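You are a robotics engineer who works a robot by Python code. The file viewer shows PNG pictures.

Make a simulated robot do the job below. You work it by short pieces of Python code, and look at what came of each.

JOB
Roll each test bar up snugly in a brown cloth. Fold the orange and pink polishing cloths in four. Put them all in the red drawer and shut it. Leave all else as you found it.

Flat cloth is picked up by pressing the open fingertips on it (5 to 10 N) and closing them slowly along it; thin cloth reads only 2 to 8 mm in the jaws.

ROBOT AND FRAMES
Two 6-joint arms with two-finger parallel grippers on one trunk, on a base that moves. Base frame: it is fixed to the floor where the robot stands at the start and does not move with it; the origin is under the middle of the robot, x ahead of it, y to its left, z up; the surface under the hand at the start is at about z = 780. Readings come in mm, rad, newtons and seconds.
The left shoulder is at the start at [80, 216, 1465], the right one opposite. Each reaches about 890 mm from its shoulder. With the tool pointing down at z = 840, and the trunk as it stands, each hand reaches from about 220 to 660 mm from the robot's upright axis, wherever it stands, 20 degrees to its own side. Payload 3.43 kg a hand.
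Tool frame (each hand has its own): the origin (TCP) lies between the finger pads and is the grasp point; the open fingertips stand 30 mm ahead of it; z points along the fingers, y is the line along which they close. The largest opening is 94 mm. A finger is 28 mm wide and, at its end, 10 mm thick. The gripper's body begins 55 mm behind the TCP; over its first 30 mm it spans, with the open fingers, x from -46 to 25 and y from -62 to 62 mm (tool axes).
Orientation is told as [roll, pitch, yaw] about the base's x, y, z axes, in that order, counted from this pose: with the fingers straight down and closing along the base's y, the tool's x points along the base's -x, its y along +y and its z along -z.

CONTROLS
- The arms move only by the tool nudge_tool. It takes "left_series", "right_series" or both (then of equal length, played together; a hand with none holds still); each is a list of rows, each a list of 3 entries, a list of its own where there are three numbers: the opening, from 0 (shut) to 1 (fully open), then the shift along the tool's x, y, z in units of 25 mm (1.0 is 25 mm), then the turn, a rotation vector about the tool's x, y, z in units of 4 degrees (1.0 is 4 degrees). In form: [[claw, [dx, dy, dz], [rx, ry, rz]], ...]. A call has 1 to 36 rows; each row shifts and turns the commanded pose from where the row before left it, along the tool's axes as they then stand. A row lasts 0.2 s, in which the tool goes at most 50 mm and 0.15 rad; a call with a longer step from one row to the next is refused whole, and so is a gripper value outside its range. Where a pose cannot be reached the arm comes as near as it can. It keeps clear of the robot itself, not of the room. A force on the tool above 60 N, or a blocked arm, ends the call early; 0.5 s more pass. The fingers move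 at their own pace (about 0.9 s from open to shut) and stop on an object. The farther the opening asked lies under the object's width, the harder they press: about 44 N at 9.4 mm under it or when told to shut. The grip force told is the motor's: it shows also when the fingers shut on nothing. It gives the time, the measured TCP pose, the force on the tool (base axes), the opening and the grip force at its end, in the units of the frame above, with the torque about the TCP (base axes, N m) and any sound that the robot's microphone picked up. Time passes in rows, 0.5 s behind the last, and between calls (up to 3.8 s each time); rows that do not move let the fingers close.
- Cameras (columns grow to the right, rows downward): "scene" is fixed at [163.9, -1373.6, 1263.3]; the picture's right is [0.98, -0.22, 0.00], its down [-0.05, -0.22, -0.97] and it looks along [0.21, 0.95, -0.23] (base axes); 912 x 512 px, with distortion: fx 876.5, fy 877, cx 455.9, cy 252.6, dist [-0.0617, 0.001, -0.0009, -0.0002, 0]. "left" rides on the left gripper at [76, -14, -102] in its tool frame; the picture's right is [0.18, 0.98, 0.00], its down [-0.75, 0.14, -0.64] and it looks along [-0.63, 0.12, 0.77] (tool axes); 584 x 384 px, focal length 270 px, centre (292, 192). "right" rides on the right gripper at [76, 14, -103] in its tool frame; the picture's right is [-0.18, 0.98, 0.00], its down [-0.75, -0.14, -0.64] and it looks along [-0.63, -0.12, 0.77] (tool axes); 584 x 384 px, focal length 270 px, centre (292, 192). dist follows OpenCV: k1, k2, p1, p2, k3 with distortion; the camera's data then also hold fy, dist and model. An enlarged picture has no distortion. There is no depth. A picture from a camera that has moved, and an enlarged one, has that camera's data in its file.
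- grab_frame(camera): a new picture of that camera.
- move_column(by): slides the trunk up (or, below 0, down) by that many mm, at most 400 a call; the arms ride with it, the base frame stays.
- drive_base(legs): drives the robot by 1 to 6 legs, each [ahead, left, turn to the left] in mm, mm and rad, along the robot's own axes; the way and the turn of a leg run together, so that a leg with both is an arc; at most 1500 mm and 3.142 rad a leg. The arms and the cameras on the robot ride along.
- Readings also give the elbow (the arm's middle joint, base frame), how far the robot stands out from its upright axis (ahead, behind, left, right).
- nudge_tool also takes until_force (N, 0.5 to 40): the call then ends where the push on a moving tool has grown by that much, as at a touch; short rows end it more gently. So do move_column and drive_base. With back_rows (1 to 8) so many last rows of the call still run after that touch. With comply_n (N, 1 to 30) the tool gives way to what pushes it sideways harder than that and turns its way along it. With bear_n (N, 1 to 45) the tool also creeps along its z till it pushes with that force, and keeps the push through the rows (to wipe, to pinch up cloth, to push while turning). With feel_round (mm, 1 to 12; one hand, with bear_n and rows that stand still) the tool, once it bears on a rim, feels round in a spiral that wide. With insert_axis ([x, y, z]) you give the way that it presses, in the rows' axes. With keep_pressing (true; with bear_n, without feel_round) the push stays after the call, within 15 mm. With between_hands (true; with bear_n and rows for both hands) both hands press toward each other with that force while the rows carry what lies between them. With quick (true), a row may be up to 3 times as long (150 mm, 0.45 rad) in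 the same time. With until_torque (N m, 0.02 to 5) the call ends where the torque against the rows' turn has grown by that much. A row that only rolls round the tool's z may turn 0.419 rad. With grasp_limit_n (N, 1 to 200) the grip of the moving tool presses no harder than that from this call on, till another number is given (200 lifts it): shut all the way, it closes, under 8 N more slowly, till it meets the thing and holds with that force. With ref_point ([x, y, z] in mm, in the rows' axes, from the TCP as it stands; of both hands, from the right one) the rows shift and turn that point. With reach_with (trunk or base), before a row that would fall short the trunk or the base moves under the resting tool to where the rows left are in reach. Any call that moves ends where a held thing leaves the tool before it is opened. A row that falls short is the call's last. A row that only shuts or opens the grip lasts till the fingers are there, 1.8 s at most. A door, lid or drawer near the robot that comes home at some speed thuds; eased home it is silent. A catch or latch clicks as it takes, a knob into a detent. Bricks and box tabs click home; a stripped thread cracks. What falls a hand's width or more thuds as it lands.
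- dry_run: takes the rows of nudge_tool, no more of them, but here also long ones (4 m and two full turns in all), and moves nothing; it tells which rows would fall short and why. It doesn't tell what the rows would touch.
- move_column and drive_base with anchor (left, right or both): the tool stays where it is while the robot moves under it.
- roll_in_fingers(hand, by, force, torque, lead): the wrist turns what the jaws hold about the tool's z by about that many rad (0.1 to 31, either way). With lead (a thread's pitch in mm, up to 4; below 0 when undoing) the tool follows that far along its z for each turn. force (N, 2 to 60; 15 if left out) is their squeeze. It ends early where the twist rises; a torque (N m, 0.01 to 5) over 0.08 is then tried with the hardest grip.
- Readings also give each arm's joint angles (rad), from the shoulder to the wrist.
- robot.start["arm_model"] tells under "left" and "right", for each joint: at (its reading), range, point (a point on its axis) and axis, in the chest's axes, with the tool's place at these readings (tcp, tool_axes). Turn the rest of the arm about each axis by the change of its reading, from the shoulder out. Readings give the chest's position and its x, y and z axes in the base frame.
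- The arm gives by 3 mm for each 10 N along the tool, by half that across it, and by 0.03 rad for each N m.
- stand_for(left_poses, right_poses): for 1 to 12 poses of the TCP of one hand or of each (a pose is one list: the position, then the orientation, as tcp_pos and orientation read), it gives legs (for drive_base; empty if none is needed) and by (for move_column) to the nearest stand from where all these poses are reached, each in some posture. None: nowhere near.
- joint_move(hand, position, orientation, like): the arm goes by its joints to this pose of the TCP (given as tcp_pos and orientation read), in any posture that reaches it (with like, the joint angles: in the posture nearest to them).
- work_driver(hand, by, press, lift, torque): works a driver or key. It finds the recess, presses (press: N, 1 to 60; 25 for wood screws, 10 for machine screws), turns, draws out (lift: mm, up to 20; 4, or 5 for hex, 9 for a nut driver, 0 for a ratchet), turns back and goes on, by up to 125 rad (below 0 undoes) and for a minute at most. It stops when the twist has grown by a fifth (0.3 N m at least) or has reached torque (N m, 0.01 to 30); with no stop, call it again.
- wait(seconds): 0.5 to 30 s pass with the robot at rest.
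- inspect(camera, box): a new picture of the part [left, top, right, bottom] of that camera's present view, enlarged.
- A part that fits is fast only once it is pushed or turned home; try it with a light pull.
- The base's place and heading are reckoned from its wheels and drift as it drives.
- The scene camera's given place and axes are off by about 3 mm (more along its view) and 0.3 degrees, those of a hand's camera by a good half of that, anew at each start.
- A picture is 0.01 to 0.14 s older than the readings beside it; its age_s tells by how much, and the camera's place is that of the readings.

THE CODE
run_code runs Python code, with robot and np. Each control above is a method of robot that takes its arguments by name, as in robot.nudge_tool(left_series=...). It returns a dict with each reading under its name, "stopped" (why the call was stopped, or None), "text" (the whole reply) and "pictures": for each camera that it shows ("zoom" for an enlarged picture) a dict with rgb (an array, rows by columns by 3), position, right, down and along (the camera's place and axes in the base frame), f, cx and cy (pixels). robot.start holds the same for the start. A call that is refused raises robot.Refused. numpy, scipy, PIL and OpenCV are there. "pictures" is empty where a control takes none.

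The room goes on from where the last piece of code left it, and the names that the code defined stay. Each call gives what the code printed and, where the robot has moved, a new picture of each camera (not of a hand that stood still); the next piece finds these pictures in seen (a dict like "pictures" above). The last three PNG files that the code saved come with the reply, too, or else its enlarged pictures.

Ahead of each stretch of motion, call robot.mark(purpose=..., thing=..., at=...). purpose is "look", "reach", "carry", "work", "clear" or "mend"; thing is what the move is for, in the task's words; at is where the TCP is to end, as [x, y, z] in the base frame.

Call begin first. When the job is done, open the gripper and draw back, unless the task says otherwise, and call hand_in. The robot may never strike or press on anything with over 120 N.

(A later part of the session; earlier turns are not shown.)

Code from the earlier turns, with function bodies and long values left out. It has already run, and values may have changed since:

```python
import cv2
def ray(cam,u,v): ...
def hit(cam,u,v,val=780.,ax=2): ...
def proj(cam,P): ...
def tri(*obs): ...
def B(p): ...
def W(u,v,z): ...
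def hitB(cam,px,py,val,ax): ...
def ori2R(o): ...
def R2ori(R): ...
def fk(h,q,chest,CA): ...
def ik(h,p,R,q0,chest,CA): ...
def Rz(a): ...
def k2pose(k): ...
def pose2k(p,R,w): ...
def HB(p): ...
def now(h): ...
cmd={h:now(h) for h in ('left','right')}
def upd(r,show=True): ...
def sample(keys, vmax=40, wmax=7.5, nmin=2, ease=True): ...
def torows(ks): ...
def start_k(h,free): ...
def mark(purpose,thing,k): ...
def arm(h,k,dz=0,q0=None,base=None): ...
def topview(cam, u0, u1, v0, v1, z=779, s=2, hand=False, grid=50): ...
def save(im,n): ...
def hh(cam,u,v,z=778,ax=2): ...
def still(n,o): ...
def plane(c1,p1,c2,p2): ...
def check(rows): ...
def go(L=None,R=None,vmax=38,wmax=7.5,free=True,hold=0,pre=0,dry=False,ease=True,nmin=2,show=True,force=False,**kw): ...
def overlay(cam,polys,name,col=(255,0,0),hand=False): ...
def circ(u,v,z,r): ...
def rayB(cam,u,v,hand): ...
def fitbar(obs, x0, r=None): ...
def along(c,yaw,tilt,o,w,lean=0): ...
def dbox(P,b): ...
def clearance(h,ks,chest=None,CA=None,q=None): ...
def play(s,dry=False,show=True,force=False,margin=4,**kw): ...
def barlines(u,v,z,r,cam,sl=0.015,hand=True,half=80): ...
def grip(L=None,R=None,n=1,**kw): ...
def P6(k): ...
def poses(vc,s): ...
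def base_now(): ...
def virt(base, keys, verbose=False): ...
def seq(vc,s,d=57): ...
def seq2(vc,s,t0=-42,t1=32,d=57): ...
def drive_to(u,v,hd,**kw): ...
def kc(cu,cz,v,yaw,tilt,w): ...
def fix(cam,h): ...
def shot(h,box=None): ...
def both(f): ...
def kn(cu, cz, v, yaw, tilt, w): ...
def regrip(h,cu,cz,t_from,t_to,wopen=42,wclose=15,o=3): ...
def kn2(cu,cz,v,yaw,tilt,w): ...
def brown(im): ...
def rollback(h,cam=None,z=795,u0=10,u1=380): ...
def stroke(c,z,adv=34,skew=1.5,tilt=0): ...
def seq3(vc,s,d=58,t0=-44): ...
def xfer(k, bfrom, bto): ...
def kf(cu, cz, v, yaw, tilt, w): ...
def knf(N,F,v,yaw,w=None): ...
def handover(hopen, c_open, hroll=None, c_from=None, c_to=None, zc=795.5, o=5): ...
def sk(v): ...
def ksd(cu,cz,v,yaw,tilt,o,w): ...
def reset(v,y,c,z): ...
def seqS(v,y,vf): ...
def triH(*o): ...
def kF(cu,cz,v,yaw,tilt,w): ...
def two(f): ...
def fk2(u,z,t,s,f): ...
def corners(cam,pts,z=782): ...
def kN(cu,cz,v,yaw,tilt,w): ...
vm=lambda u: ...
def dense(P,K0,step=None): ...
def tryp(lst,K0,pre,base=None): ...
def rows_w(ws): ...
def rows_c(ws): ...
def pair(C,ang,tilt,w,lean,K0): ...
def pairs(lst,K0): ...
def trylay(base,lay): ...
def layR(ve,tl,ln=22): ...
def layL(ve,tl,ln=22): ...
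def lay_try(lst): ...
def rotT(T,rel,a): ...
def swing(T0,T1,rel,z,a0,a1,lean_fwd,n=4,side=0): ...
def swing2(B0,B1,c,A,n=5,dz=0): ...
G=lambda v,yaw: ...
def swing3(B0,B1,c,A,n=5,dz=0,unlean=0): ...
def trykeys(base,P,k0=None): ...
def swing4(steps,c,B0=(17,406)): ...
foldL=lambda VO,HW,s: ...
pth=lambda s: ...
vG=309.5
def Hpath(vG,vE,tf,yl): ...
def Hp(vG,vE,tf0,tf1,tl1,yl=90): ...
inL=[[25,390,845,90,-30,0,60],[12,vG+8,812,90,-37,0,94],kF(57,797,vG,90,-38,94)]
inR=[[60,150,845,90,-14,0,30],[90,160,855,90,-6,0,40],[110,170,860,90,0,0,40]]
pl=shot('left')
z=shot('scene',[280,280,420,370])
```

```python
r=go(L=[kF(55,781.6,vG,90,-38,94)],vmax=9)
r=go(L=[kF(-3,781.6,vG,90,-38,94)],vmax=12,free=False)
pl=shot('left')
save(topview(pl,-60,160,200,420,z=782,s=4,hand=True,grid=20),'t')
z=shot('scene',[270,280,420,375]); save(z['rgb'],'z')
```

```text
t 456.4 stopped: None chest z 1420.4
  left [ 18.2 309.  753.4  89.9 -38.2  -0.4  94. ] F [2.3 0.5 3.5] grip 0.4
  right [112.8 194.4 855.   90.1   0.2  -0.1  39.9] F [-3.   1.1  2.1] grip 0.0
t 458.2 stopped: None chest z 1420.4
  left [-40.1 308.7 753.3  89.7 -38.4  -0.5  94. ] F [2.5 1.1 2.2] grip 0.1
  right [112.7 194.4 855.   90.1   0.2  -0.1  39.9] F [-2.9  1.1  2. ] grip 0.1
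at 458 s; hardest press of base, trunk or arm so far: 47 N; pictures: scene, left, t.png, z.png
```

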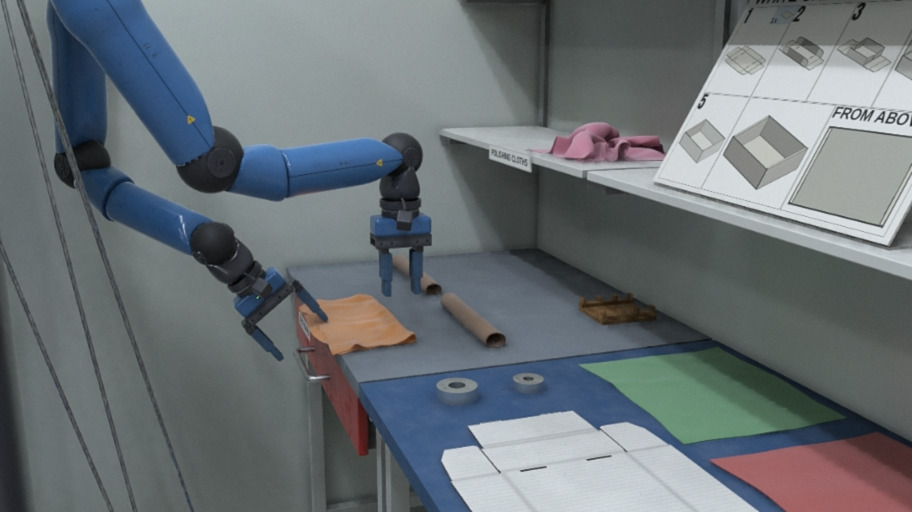

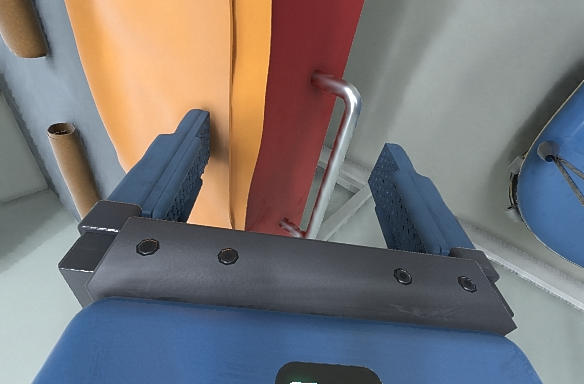

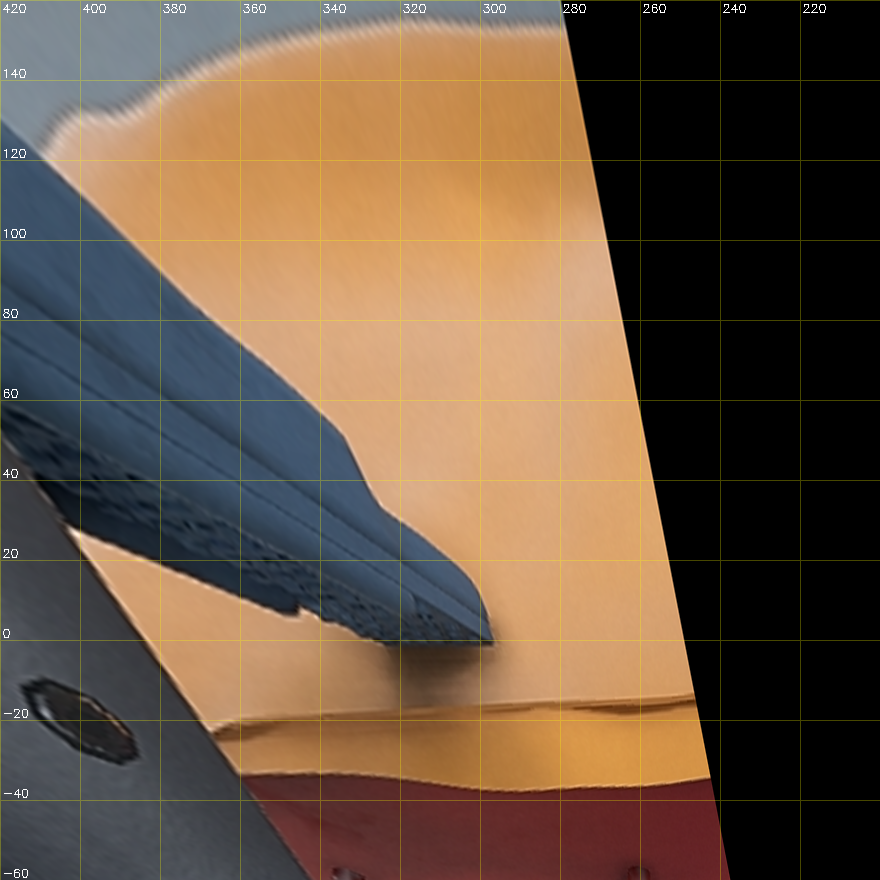

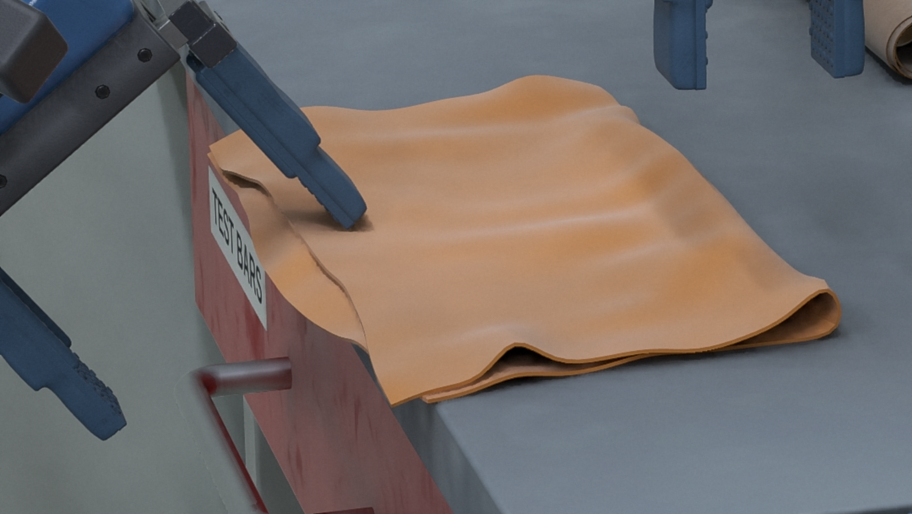

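```python
ks=[kF(6,792,vG,90,-43,80),kN(-13,750,vG,90,-48,66),kN(-11,764,vG,90,-48,56),kN(-12,777,vG,90,-47,42),[-3,vG,789,90,-45,0,26]]
rk=[[114,215,850,90,0,0,40],[116,255,838,90,0,0,44],[117,285,828,90,0,0,44],[117,303,820,90,0,0,44],[117,vG,815,90,0,0,44]]
r=go(L=ks,R=rk,vmax=[20,22,14,10,10],show=False)
r=grip(L=0)
zl=shot('left',[200,60,400,200]); save(cv2.resize(zl['rgb'],None,fx=1.5,fy=1.5),'zl')
z=shot('scene',[290,280,440,370]); save(z['rgb'],'z')
pr=shot('right'); save(topview(pr,-40,180,200,420,z=790,s=4,hand=True,grid=20),'t')
```

```text
t 462.6 stopped: None chest z 1420.3
  left [ -2.6 309.9 788.4  90.2 -44.6   0.2   2.6] F [ 1.  -0.  -2.3] grip 44.1
  right [116.8 309.1 814.5  90.1   0.2   0.3  43.9] F [-0.9 -2.1  1.9] grip 0.1
  > left_mean force: [1.01, 1.65, -2.02]
  > right_mean force: [-0.74, -2.13, 1.93]
at 463 s; hardest press of base, trunk or arm so far: 47 N; pictures: scene, right, left, zl.png, z.png, t.png
```

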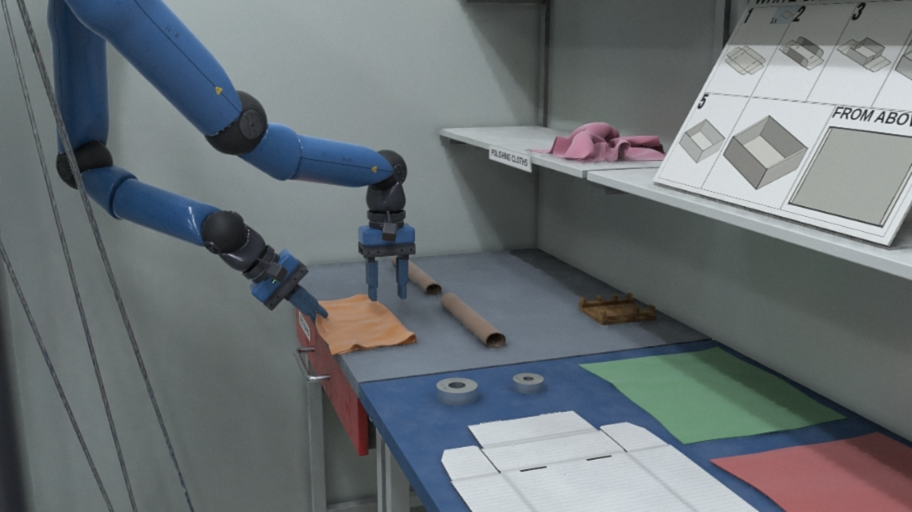

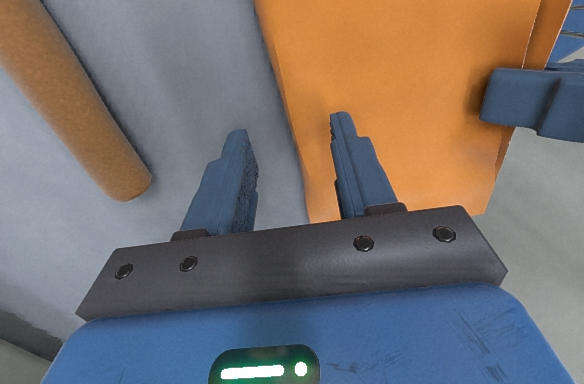

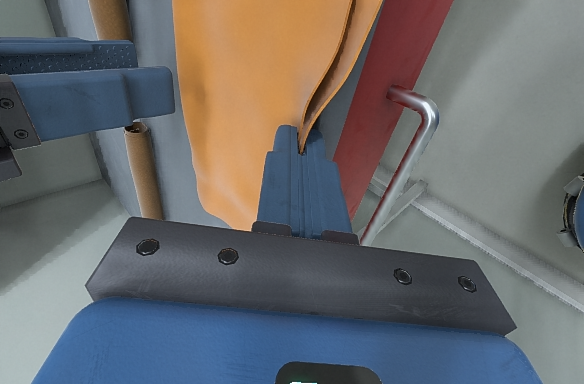

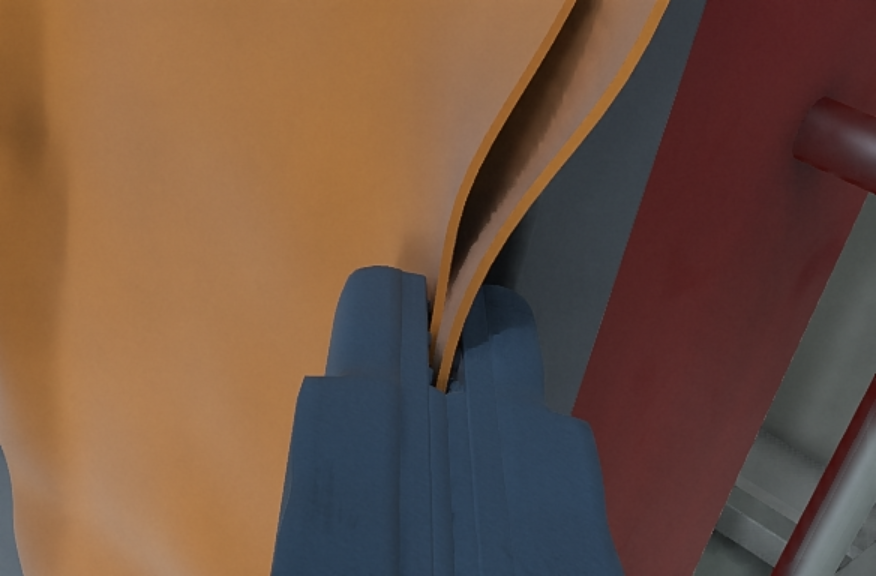

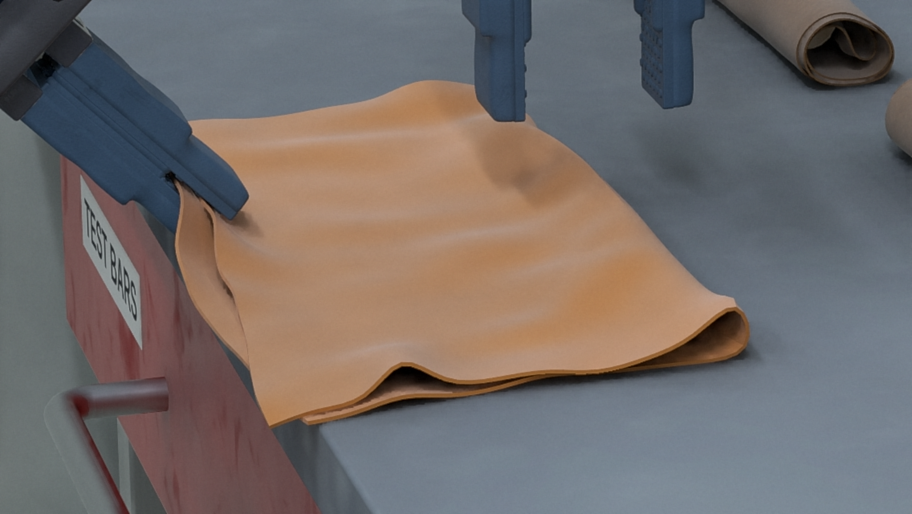

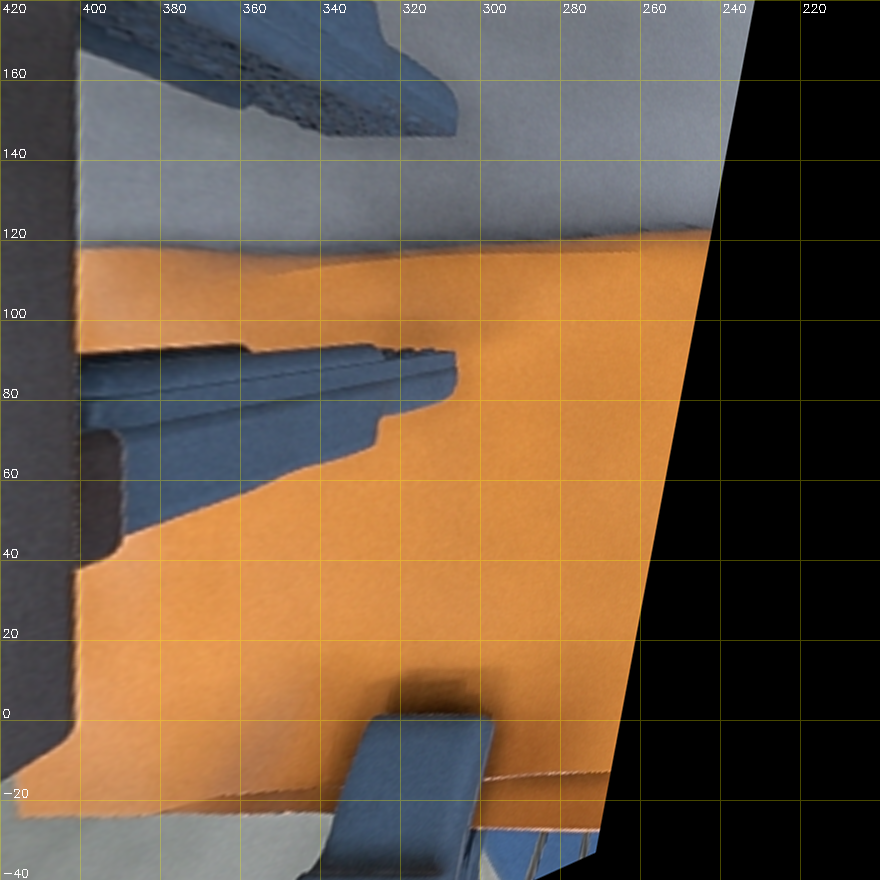

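```python
mark('reach','orange polishing cloth',[103,312,785,90,0,0,0])
r=go(R=[[108,311,803,90,0,0,44],[104,312,784.5,90,0,0,44]],vmax=12)
r=grip(R=0)
zr=shot('right',[190,30,420,190]); save(cv2.resize(zr['rgb'],None,fx=1.5,fy=1.5),'zr')
z=shot('scene',[290,280,440,370]); save(z['rgb'],'z')
```

```text
t 463.9 stopped: None chest z 1420.3
  left [ -2.5 310.  788.1  90.2 -44.6   0.2   2.8] F [ 1.2 -0.3 -1.8] grip 22.9
  right [104.7 312.8 785.   90.   -0.2  -0.3  43.9] F [-1.2 -1.3  2.5] grip 0.1
t 466.4 stopped: None chest z 1420.3
  left [ -2.6 310.  788.1  90.2 -44.6   0.2   2.8] F [ 1.2 -0.2 -1.9] grip 22.7
  right [104.5 312.9 784.5  90.   -0.1  -0.3   2.2] F [-0.1 -0.8  1.7] grip 23.1
  > left_mean force: [1.24, -0.16, -1.87]
  > right_mean force: [-0.78, -0.79, 1.55]
at 466 s; hardest press of base, trunk or arm so far: 47 N; pictures: scene, right, zr.png, z.png
```

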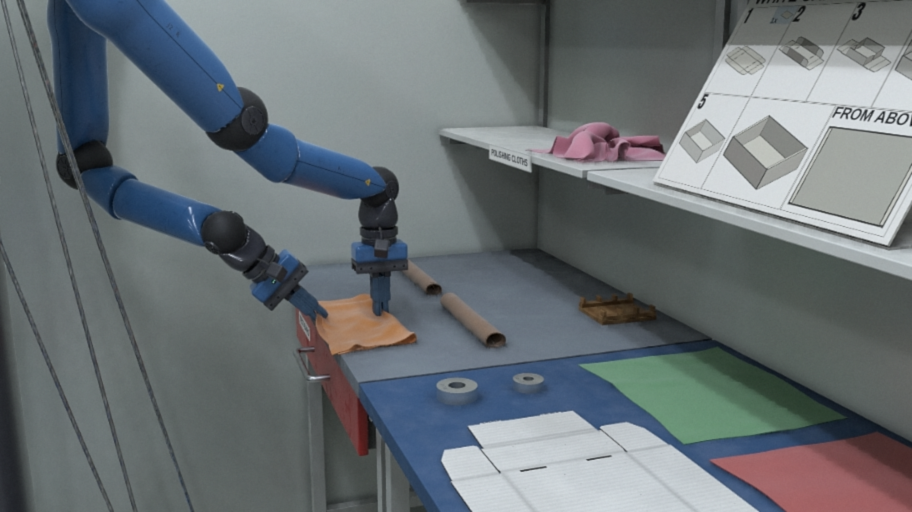

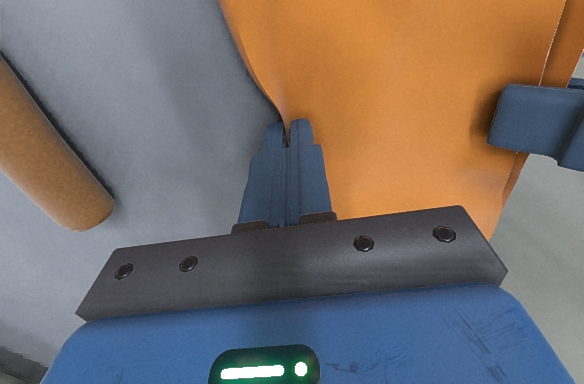

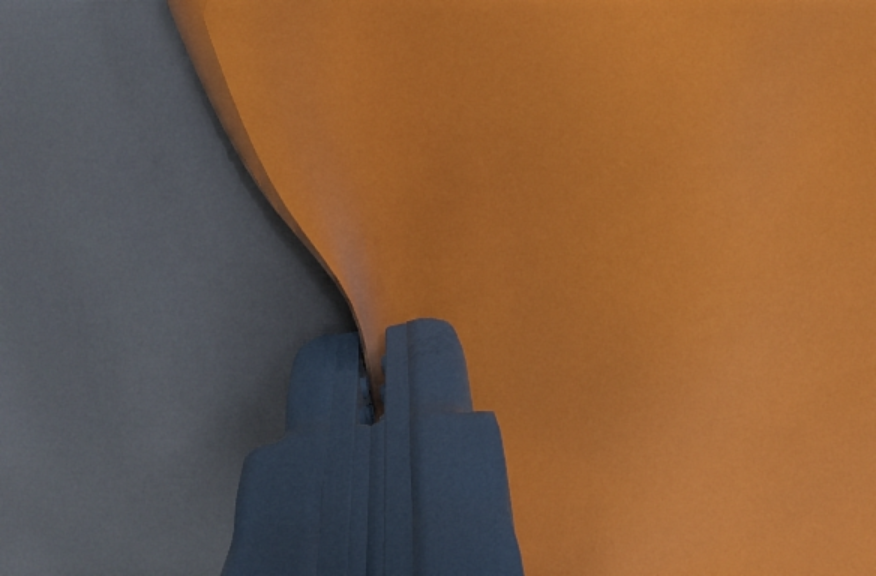

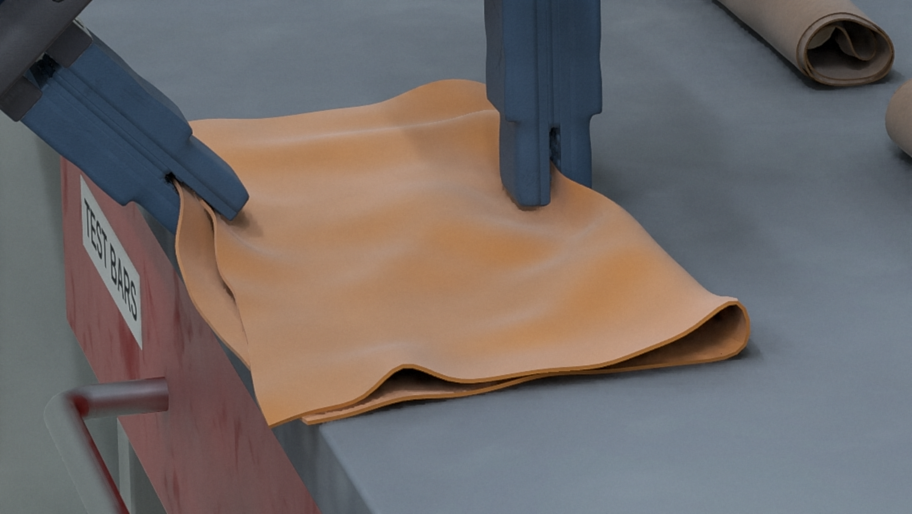

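```python
def HK(u,v,z,tl=-45,tr=0,d=107,ln=0): return [u,v,z+2,90,tl,ln,0],[u+d,v+3,z,90,tr,ln,0]
def Hgo(lst,**kw):
    P=[HK(*a) for a in lst]; return go(L=[p[0] for p in P],R=[p[1] for p in P],**kw)
mark('work','orange polishing cloth',HK(30,170,802)[0])
r=Hgo([(6,310,815,-45,1),(20,312,885,-45,3),(30,318,968,-45,5)],vmax=26)
z=shot('scene',[270,180,470,350]); save(z['rgb'],'z')
```

```text
t 468.7 stopped: None chest z 1420.3
  left [ 29.7 317.6 970.2  90.  -45.1   0.3   2.8] F [ 0.9 -0.8 -4.6] grip 22.7
  right [137.  320.8 968.2  89.7   4.9   0.3   2.2] F [-0.   0.6 -1.7] grip 22.4
at 469 s; hardest press of base, trunk or arm so far: 47 N; pictures: scene, right, left, z.png
```

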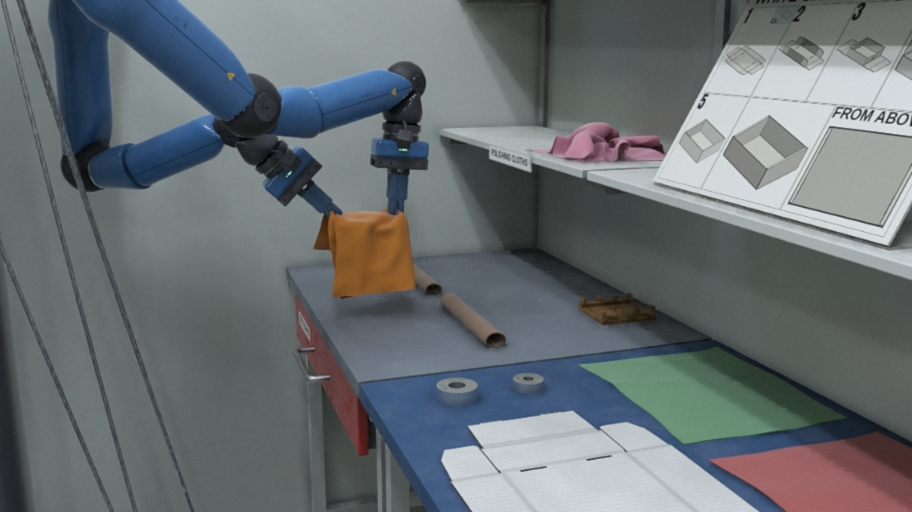

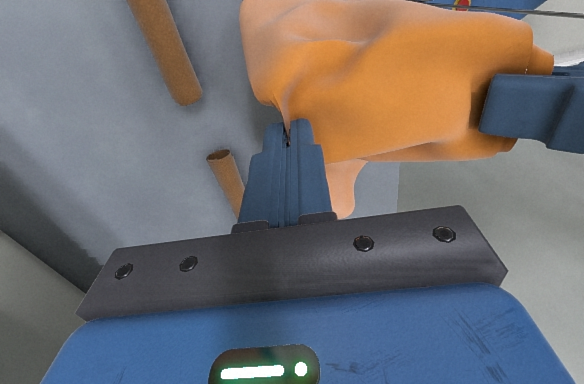

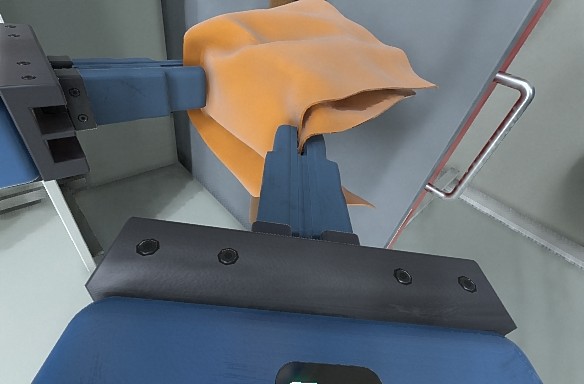

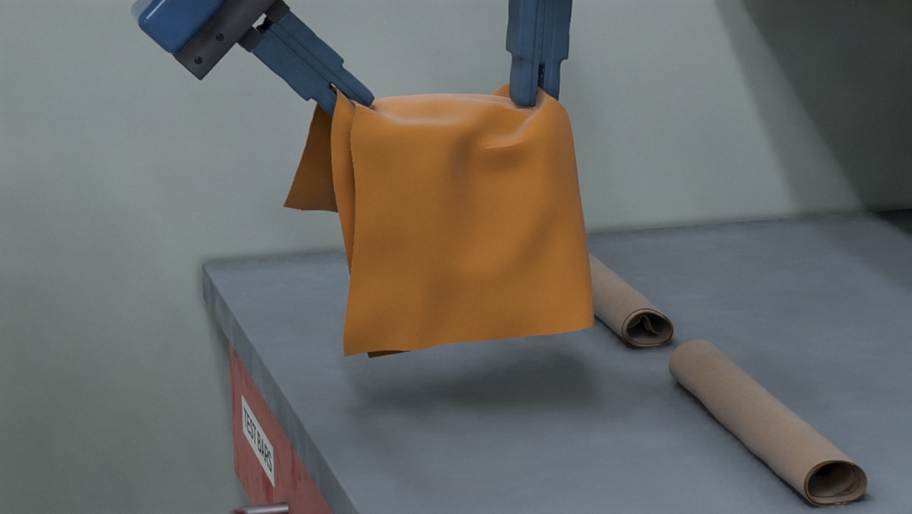

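```python
pl=shot('left'); pr=shot('right')
print('long near',triH((pl,436,86),(z,345,355)),'inner',triH((pl,415,94),(z,368,357)),'short near',triH((pl,374,206),(z,284,207)))
print('long far at v=265/280',hitB(z,593,328,265,1),hitB(z,593,328,280,1))
zl=shot('left',[170,0,470,240]); save(cv2.resize(zl['rgb'],None,fx=1.5,fy=1.5),'zl')
```

```text
long near (array([ 17.3, 293.4, 826.6]), [1.4, 1.4]) inner (array([ 33. , 306.8, 819.9]), [2.0, 2.0]) short near (array([ -2.8, 372.2, 900.6]), [1.6, 1.6])
long far at v=265/280 [163. 265. 838.] [167.2 280.  833.7]
at 471 s; hardest press of base, trunk or arm so far: 47 N; pictures: zl.png
```

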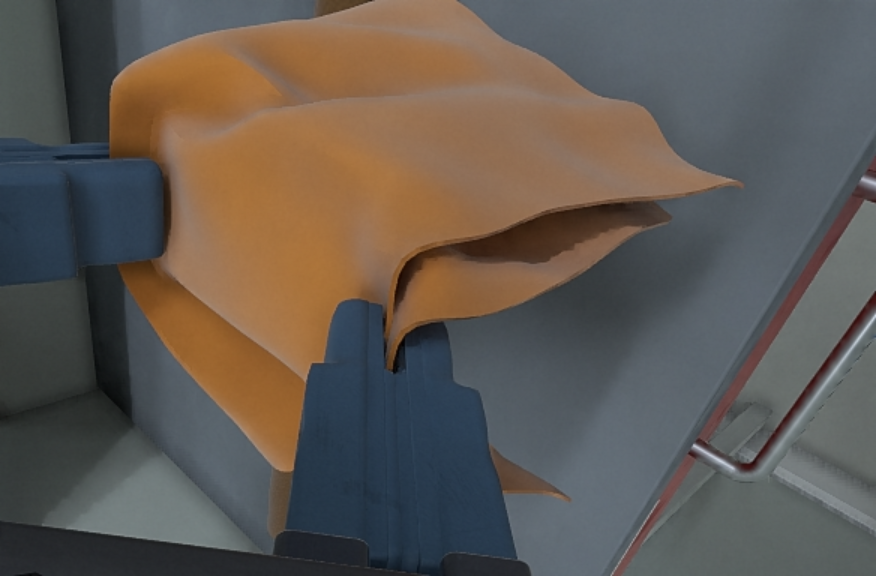

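```python
lst=[(30,332,950,-45,5),(30,318,922,-44,5),(30,272,903,-42,5),(30,226,886,-40,5)]
P=[HK(*a) for a in lst+[(30,185,845,-38,5),(30,158,803,-35,5)]]
go(L=[p[0] for p in P],R=[p[1] for p in P],dry=True)
r=Hgo(lst,vmax=22)
z=shot('scene',[290,230,490,370]); save(z['rgb'],'z')
pl=shot('left'); pr=shot('right')
```

```text
left clearance [(86.8, ('body', 'bench'), 8), (104.5, ('wrist', 'bench'), 8), (127.5, ('cam', 'bench'), 8)] ikerr 0.0 q_end [-0.89, 0.21, 0.0, 1.24, -0.53, -1.09, 2.62]
right clearance [(102.3, ('body', 'bench'), 8), (120.5, ('wrist', 'bench'), 8), (139.7, ('cam', 'bench'), 8)] ikerr 0.0 q_end [-0.2, 0.61, 0.0, 0.74, 0.02, -1.43, -1.37]
rows 9 reach ok
t 473.3 stopped: None chest z 1420.3
  left [ 29.7 225.7 888.2  90.  -40.3  -0.2   2.8] F [ 0.9  2.3 -1.6] grip 22.2
  right [136.7 228.5 886.2  90.2   5.1  -0.3   2.2] F [0.3 0.5 0.6] grip 22.3
at 474 s; hardest press of base, trunk or arm so far: 47 N; pictures: scene, right, left, z.png
```

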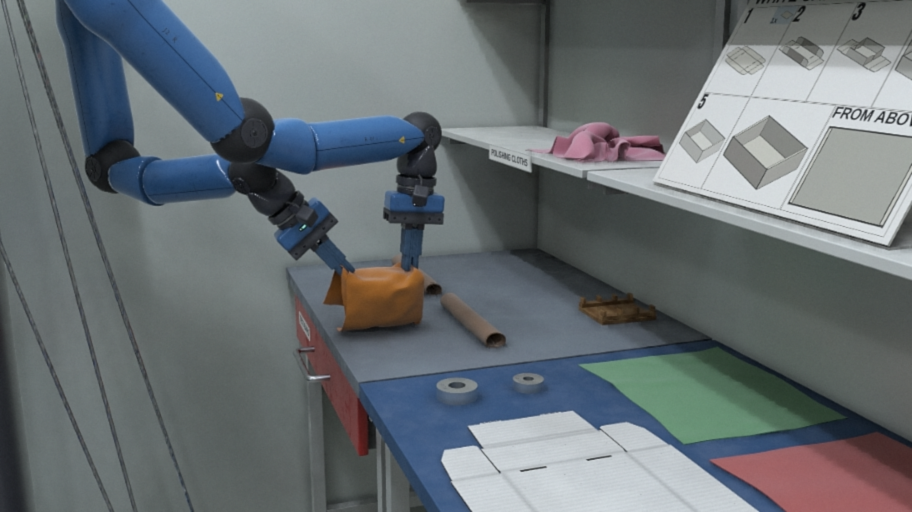

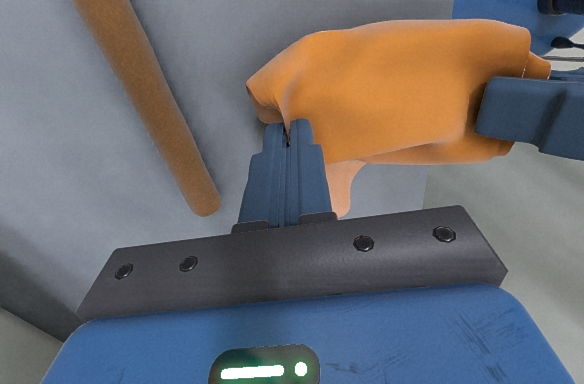

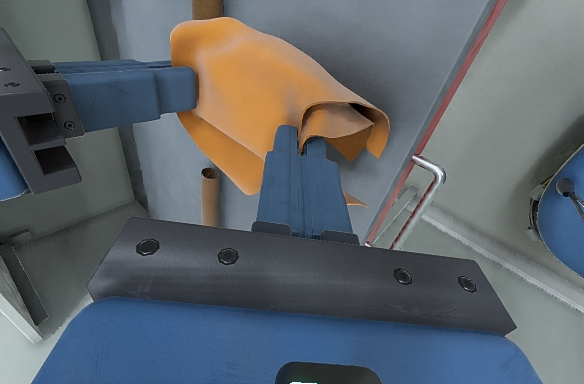

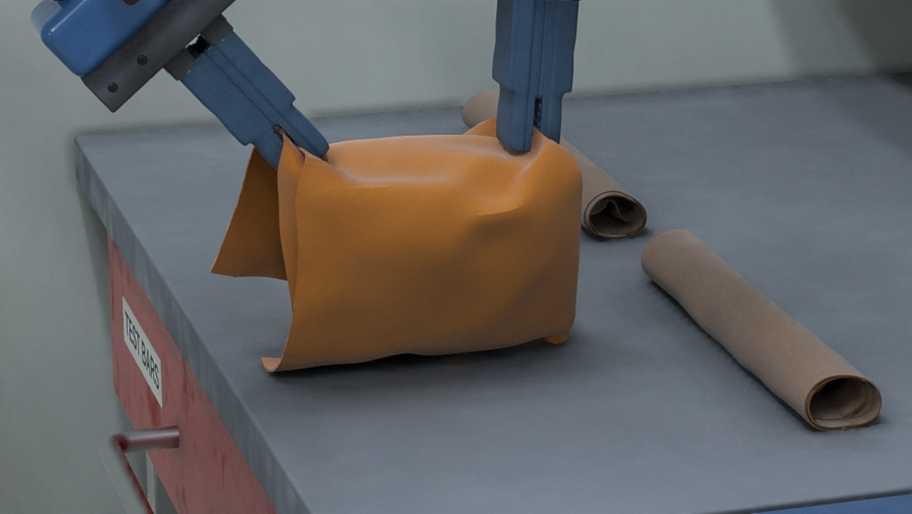

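```python
import inspect as _i
print(now('left'),now('right'),cmd)
for c in ['scene','left','right']:
    shot(c)
```

```text
[ 29.7 225.7 888.2  90.  -40.3  -0.2   2.8] [136.7 228.5 886.2  90.2   5.1  -0.3   2.2] {'left': array([ 30., 226., 888.,  90., -40.,   0.,   0.]), 'right': array([137., 229., 886.,  90.,   5.,   0.,   0.])}
at 474 s; hardest press of base, trunk or arm so far: 47 N; pictures: none, as the robot has not moved
```

```python
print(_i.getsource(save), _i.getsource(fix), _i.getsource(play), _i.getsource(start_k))
cs=shot('scene'); cl=shot('left'); cr=shot('right')
save(cs['rgb'],'s'); save(np.hstack([cl['rgb'],cr['rgb']]),'h')
```

```text
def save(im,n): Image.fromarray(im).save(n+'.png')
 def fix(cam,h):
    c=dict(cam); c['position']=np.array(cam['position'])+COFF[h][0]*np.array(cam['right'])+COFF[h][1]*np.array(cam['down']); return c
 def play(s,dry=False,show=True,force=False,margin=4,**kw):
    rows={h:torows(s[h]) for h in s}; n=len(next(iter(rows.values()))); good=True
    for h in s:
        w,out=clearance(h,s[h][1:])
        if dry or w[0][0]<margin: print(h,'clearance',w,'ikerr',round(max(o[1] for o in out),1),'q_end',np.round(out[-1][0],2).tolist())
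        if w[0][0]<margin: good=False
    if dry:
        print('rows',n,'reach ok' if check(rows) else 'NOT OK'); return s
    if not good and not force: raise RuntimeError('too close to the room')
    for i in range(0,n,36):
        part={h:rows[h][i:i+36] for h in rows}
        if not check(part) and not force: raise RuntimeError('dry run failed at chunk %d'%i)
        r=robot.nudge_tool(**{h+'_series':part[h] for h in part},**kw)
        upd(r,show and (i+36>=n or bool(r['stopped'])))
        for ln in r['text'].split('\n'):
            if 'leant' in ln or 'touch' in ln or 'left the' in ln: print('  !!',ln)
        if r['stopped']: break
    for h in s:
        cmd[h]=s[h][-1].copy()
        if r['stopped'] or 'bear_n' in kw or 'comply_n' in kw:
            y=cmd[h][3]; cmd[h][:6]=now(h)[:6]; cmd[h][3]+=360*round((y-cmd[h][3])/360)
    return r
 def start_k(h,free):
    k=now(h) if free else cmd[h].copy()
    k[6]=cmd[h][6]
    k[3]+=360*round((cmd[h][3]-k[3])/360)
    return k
at 474 s; hardest press of base, trunk or arm so far: 47 N; pictures: s.png, h.png
```

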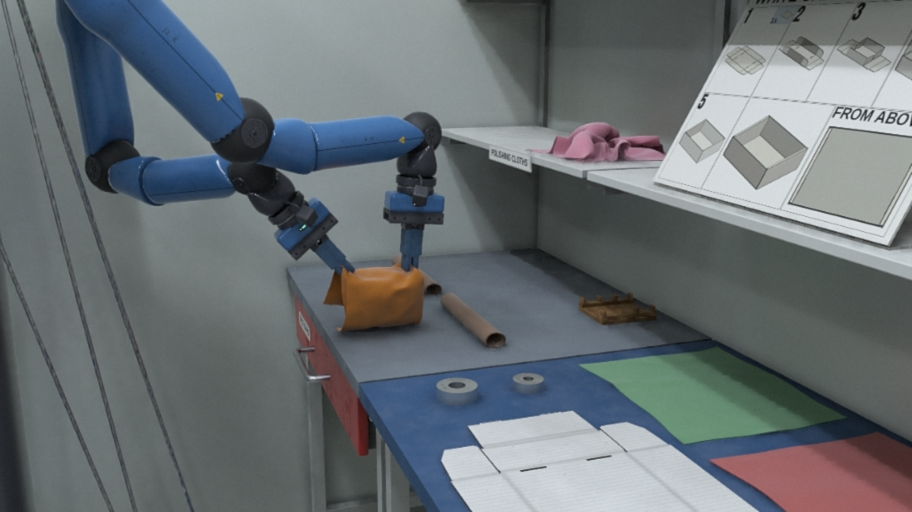

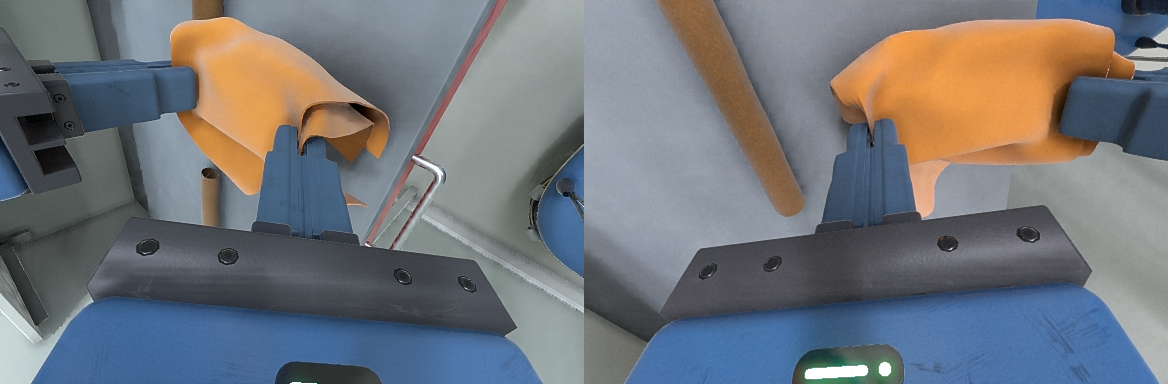

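```python
z1=shot('scene',[300,235,460,345]); save(z1['rgb'],'z1'); print(z1['rgb'].shape)
z2=shot('left',[140,0,420,230]); save(z2['rgb'],'z2'); print(z2['rgb'].shape)
z3=shot('right',[220,0,584,240]); save(z3['rgb'],'z3')
```

```text
(514, 912, 3)
(384, 584, 3)
at 474 s; hardest press of base, trunk or arm so far: 47 N; pictures: z1.png, z2.png, z3.png
```

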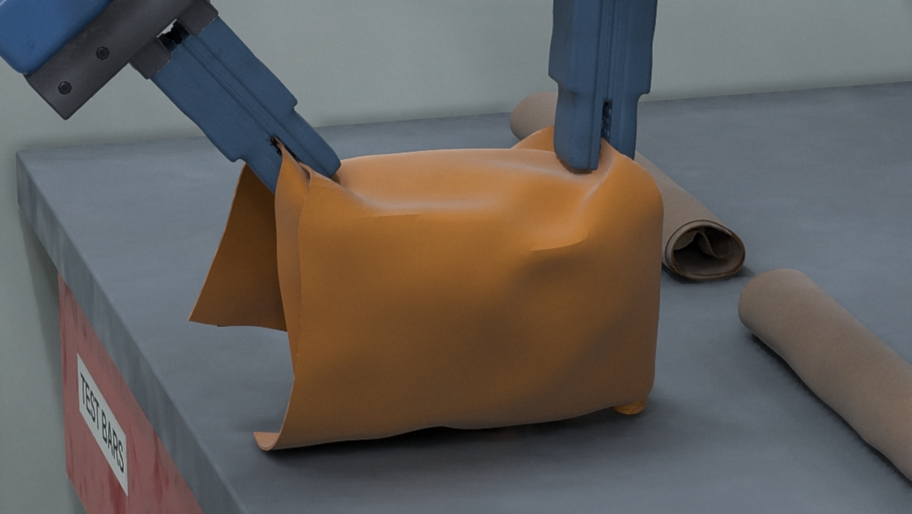

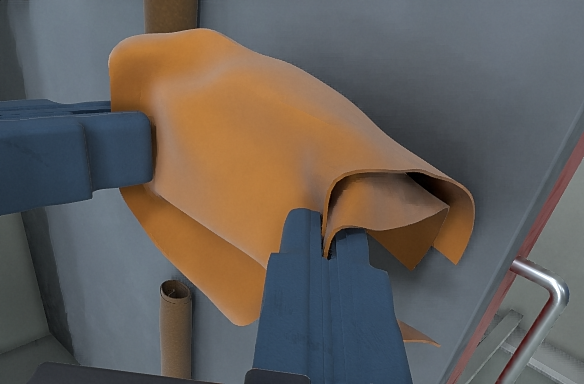

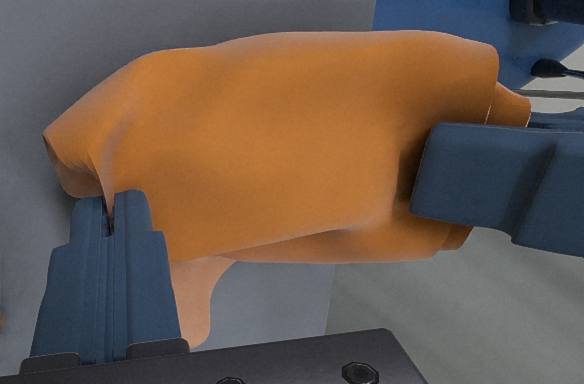

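```python
print(hh(z2,415,268,783),hh(z2,458,265,783))
mark('work','orange polishing cloth: second fold',HK(30,185,845,-38,5)[0])
r=Hgo([(30,185,845,-38,5)],vmax=14)
z1=shot('scene',[300,250,460,360]); save(z1['rgb'],'z1')
cl=shot('left'); cr=shot('right'); save(np.hstack([cl['rgb'],cr['rgb']]),'h')
```

```text
[ 32.7 276.  783. ] [ 11.5 261.9 783. ]
t 475.8 stopped: None chest z 1420.3
  left [ 29.5 185.1 846.9  89.7 -37.8  -0.2   2.8] F [1.4 0.4 0.2] grip 22.5
  right [136.6 187.9 844.8  89.8   5.1   0.1   2.2] F [-0.5  1.3  0.8] grip 22.3
at 476 s; hardest press of base, trunk or arm so far: 47 N; pictures: scene, right, left, z1.png, h.png
```

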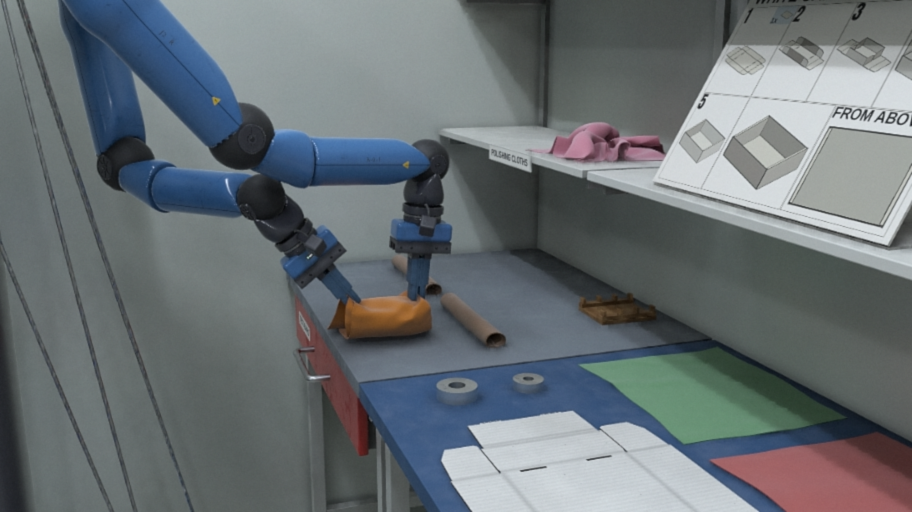

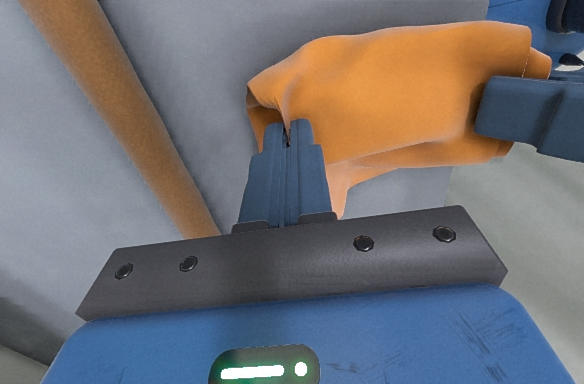

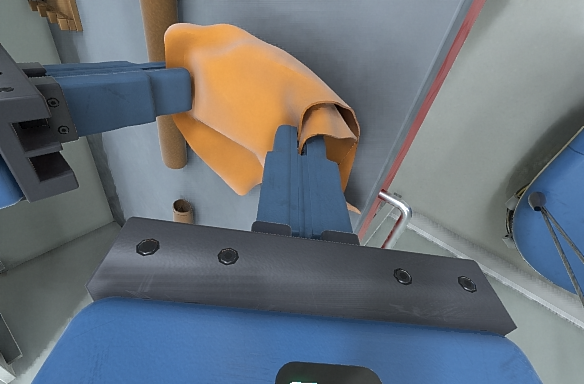

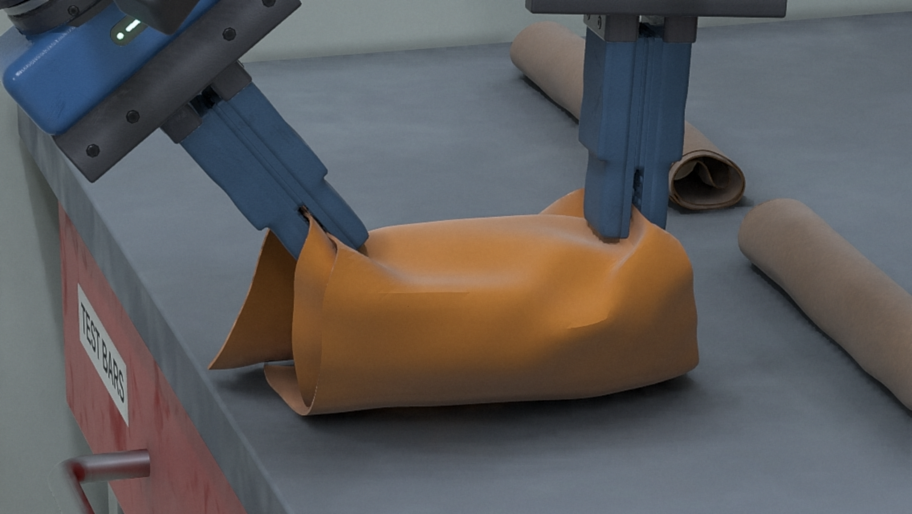

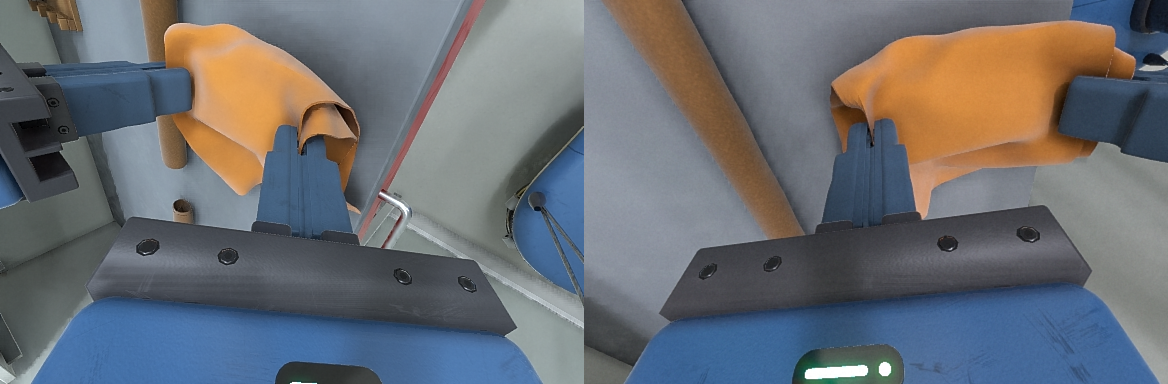

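```python
z2=shot('left',[140,10,400,230]); save(cv2.resize(z2['rgb'],None,fx=1.6,fy=1.6,interpolation=cv2.INTER_CUBIC),'z2')
z3=shot('right',[220,0,584,240]); save(cv2.resize(z3['rgb'],None,fx=1.6,fy=1.6,interpolation=cv2.INTER_CUBIC),'z3')
```

```text
at 476 s; hardest press of base, trunk or arm so far: 47 N; pictures: z2.png, z3.png
```

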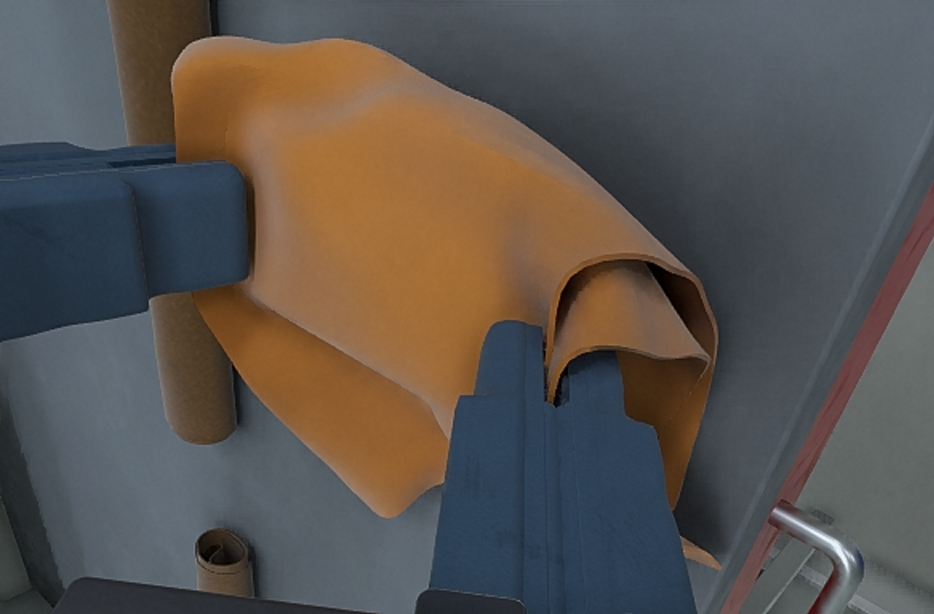

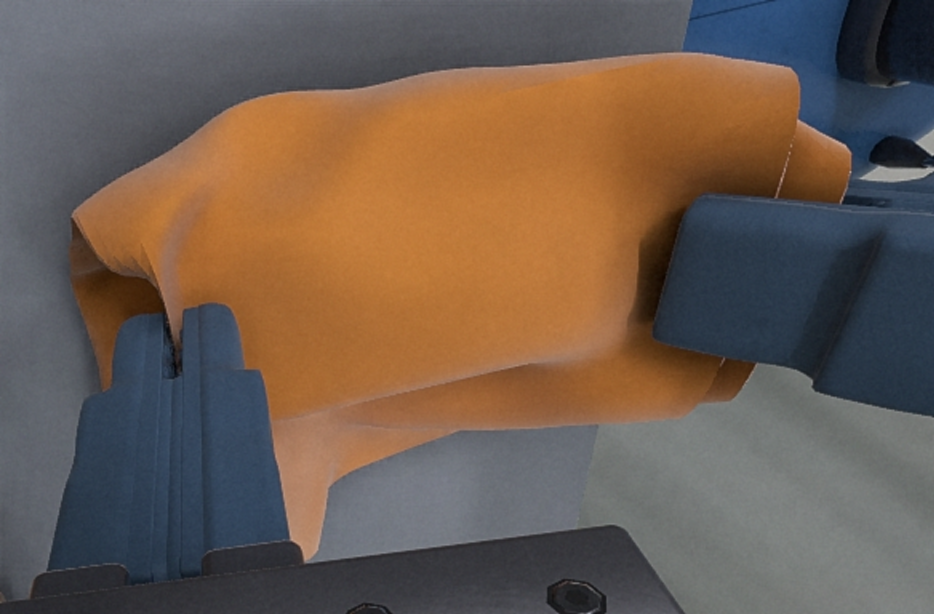

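```python
print('wing',triH((z2,388/1.6,517/1.6),(z3,312/1.6,558/1.6)))
print('near top corner',triH((z2,720/1.6,568/1.6),(z1,210,369)))
print('bottom corner scene',hitB(z1,264,368,780,2),hitB(z1,305,414,779,2), hitB(z1,590,398,779,2))
print('right cam pts at z783',hh(z3,330/1.6,487/1.6,783),hh(z3,460/1.6,432/1.6,783),hh(z3,103/1.6,390/1.6,783),hh(z3,72/1.6,280/1.6,785))
print('left',hh(z2,675/1.6,510/1.6,783))
```

```text
wing (array([107.1, 296.7, 804.3]), [0.2, 0.2])
near top corner (array([ -3.5, 252. , 783. ]), [2.4, 2.4])
bottom corner scene [ 20.  255.7 780. ] [ 24.3 201.1 779. ] [127.6 185.4 779. ]
right cam pts at z783 [ 94.4 283.9 783. ] [ 46.6 270.5 783. ] [165.3 223.7 783. ] [164.  185.4 785. ]
left [ 13.2 242.3 783. ]
at 476 s; hardest press of base, trunk or arm so far: 47 N; pictures: none, as the robot has not moved
```

```python
for tl in [-35,-32,-28]:
    print(tl); Hgo([(30,160,825,tl,5),(30,136,806,tl,5)],vmax=12,dry=True)
```

```text
-35
left clearance [(88.8, ('body', 'bench'), 6), (107.4, ('wrist', 'bench'), 6), (130.4, ('cam', 'bench'), 6)] ikerr 0.0 q_end [-0.92, 0.26, 0.0, 1.18, -0.54, -1.1, 2.66]
right clearance [(105.3, ('body', 'bench'), 6), (123.5, ('wrist', 'bench'), 6), (142.7, ('cam', 'bench'), 6)] ikerr 0.0 q_end [-0.16, 0.58, 0.0, 0.79, 0.01, -1.46, -1.41]
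rows 7 reach ok
-32
left clearance [(91.2, ('body', 'bench'), 6), (109.6, ('wrist', 'bench'), 6), (132.5, ('cam', 'bench'), 6)] ikerr 0.0 q_end [-0.9, 0.28, 0.0, 1.18, -0.48, -1.13, 2.61]
right clearance [(105.3, ('body', 'bench'), 6), (123.5, ('wrist', 'bench'), 6), (142.7, ('cam', 'bench'), 6)] ikerr 0.0 q_end [-0.16, 0.58, 0.0, 0.79, 0.01, -1.46, -1.41]
rows 7 reach ok
-28
left clearance [(94.4, ('body', 'bench'), 6), (112.5, ('wrist', 'bench'), 6), (135.3, ('cam', 'bench'), 6)] ikerr 0.0 q_end [-0.88, 0.3, 0.0, 1.17, -0.4, -1.17, 2.55]
right clearance [(105.3, ('body', 'bench'), 6), (123.5, ('wrist', 'bench'), 6), (142.7, ('cam', 'bench'), 6)] ikerr 0.0 q_end [-0.16, 0.58, 0.0, 0.79, 0.01, -1.46, -1.41]
DRY: left hand would fall short: row 3 (row 3: the arm would meet the other arm; short by 10.0 mm and 0.052 rad; another posture of the arm reaches the last pose; with reach_with the robot looks for a place from which the rows are in reach)
rows 7 NOT OK
at 476 s; hardest press of base, trunk or arm so far: 47 N; pictures: scene
```

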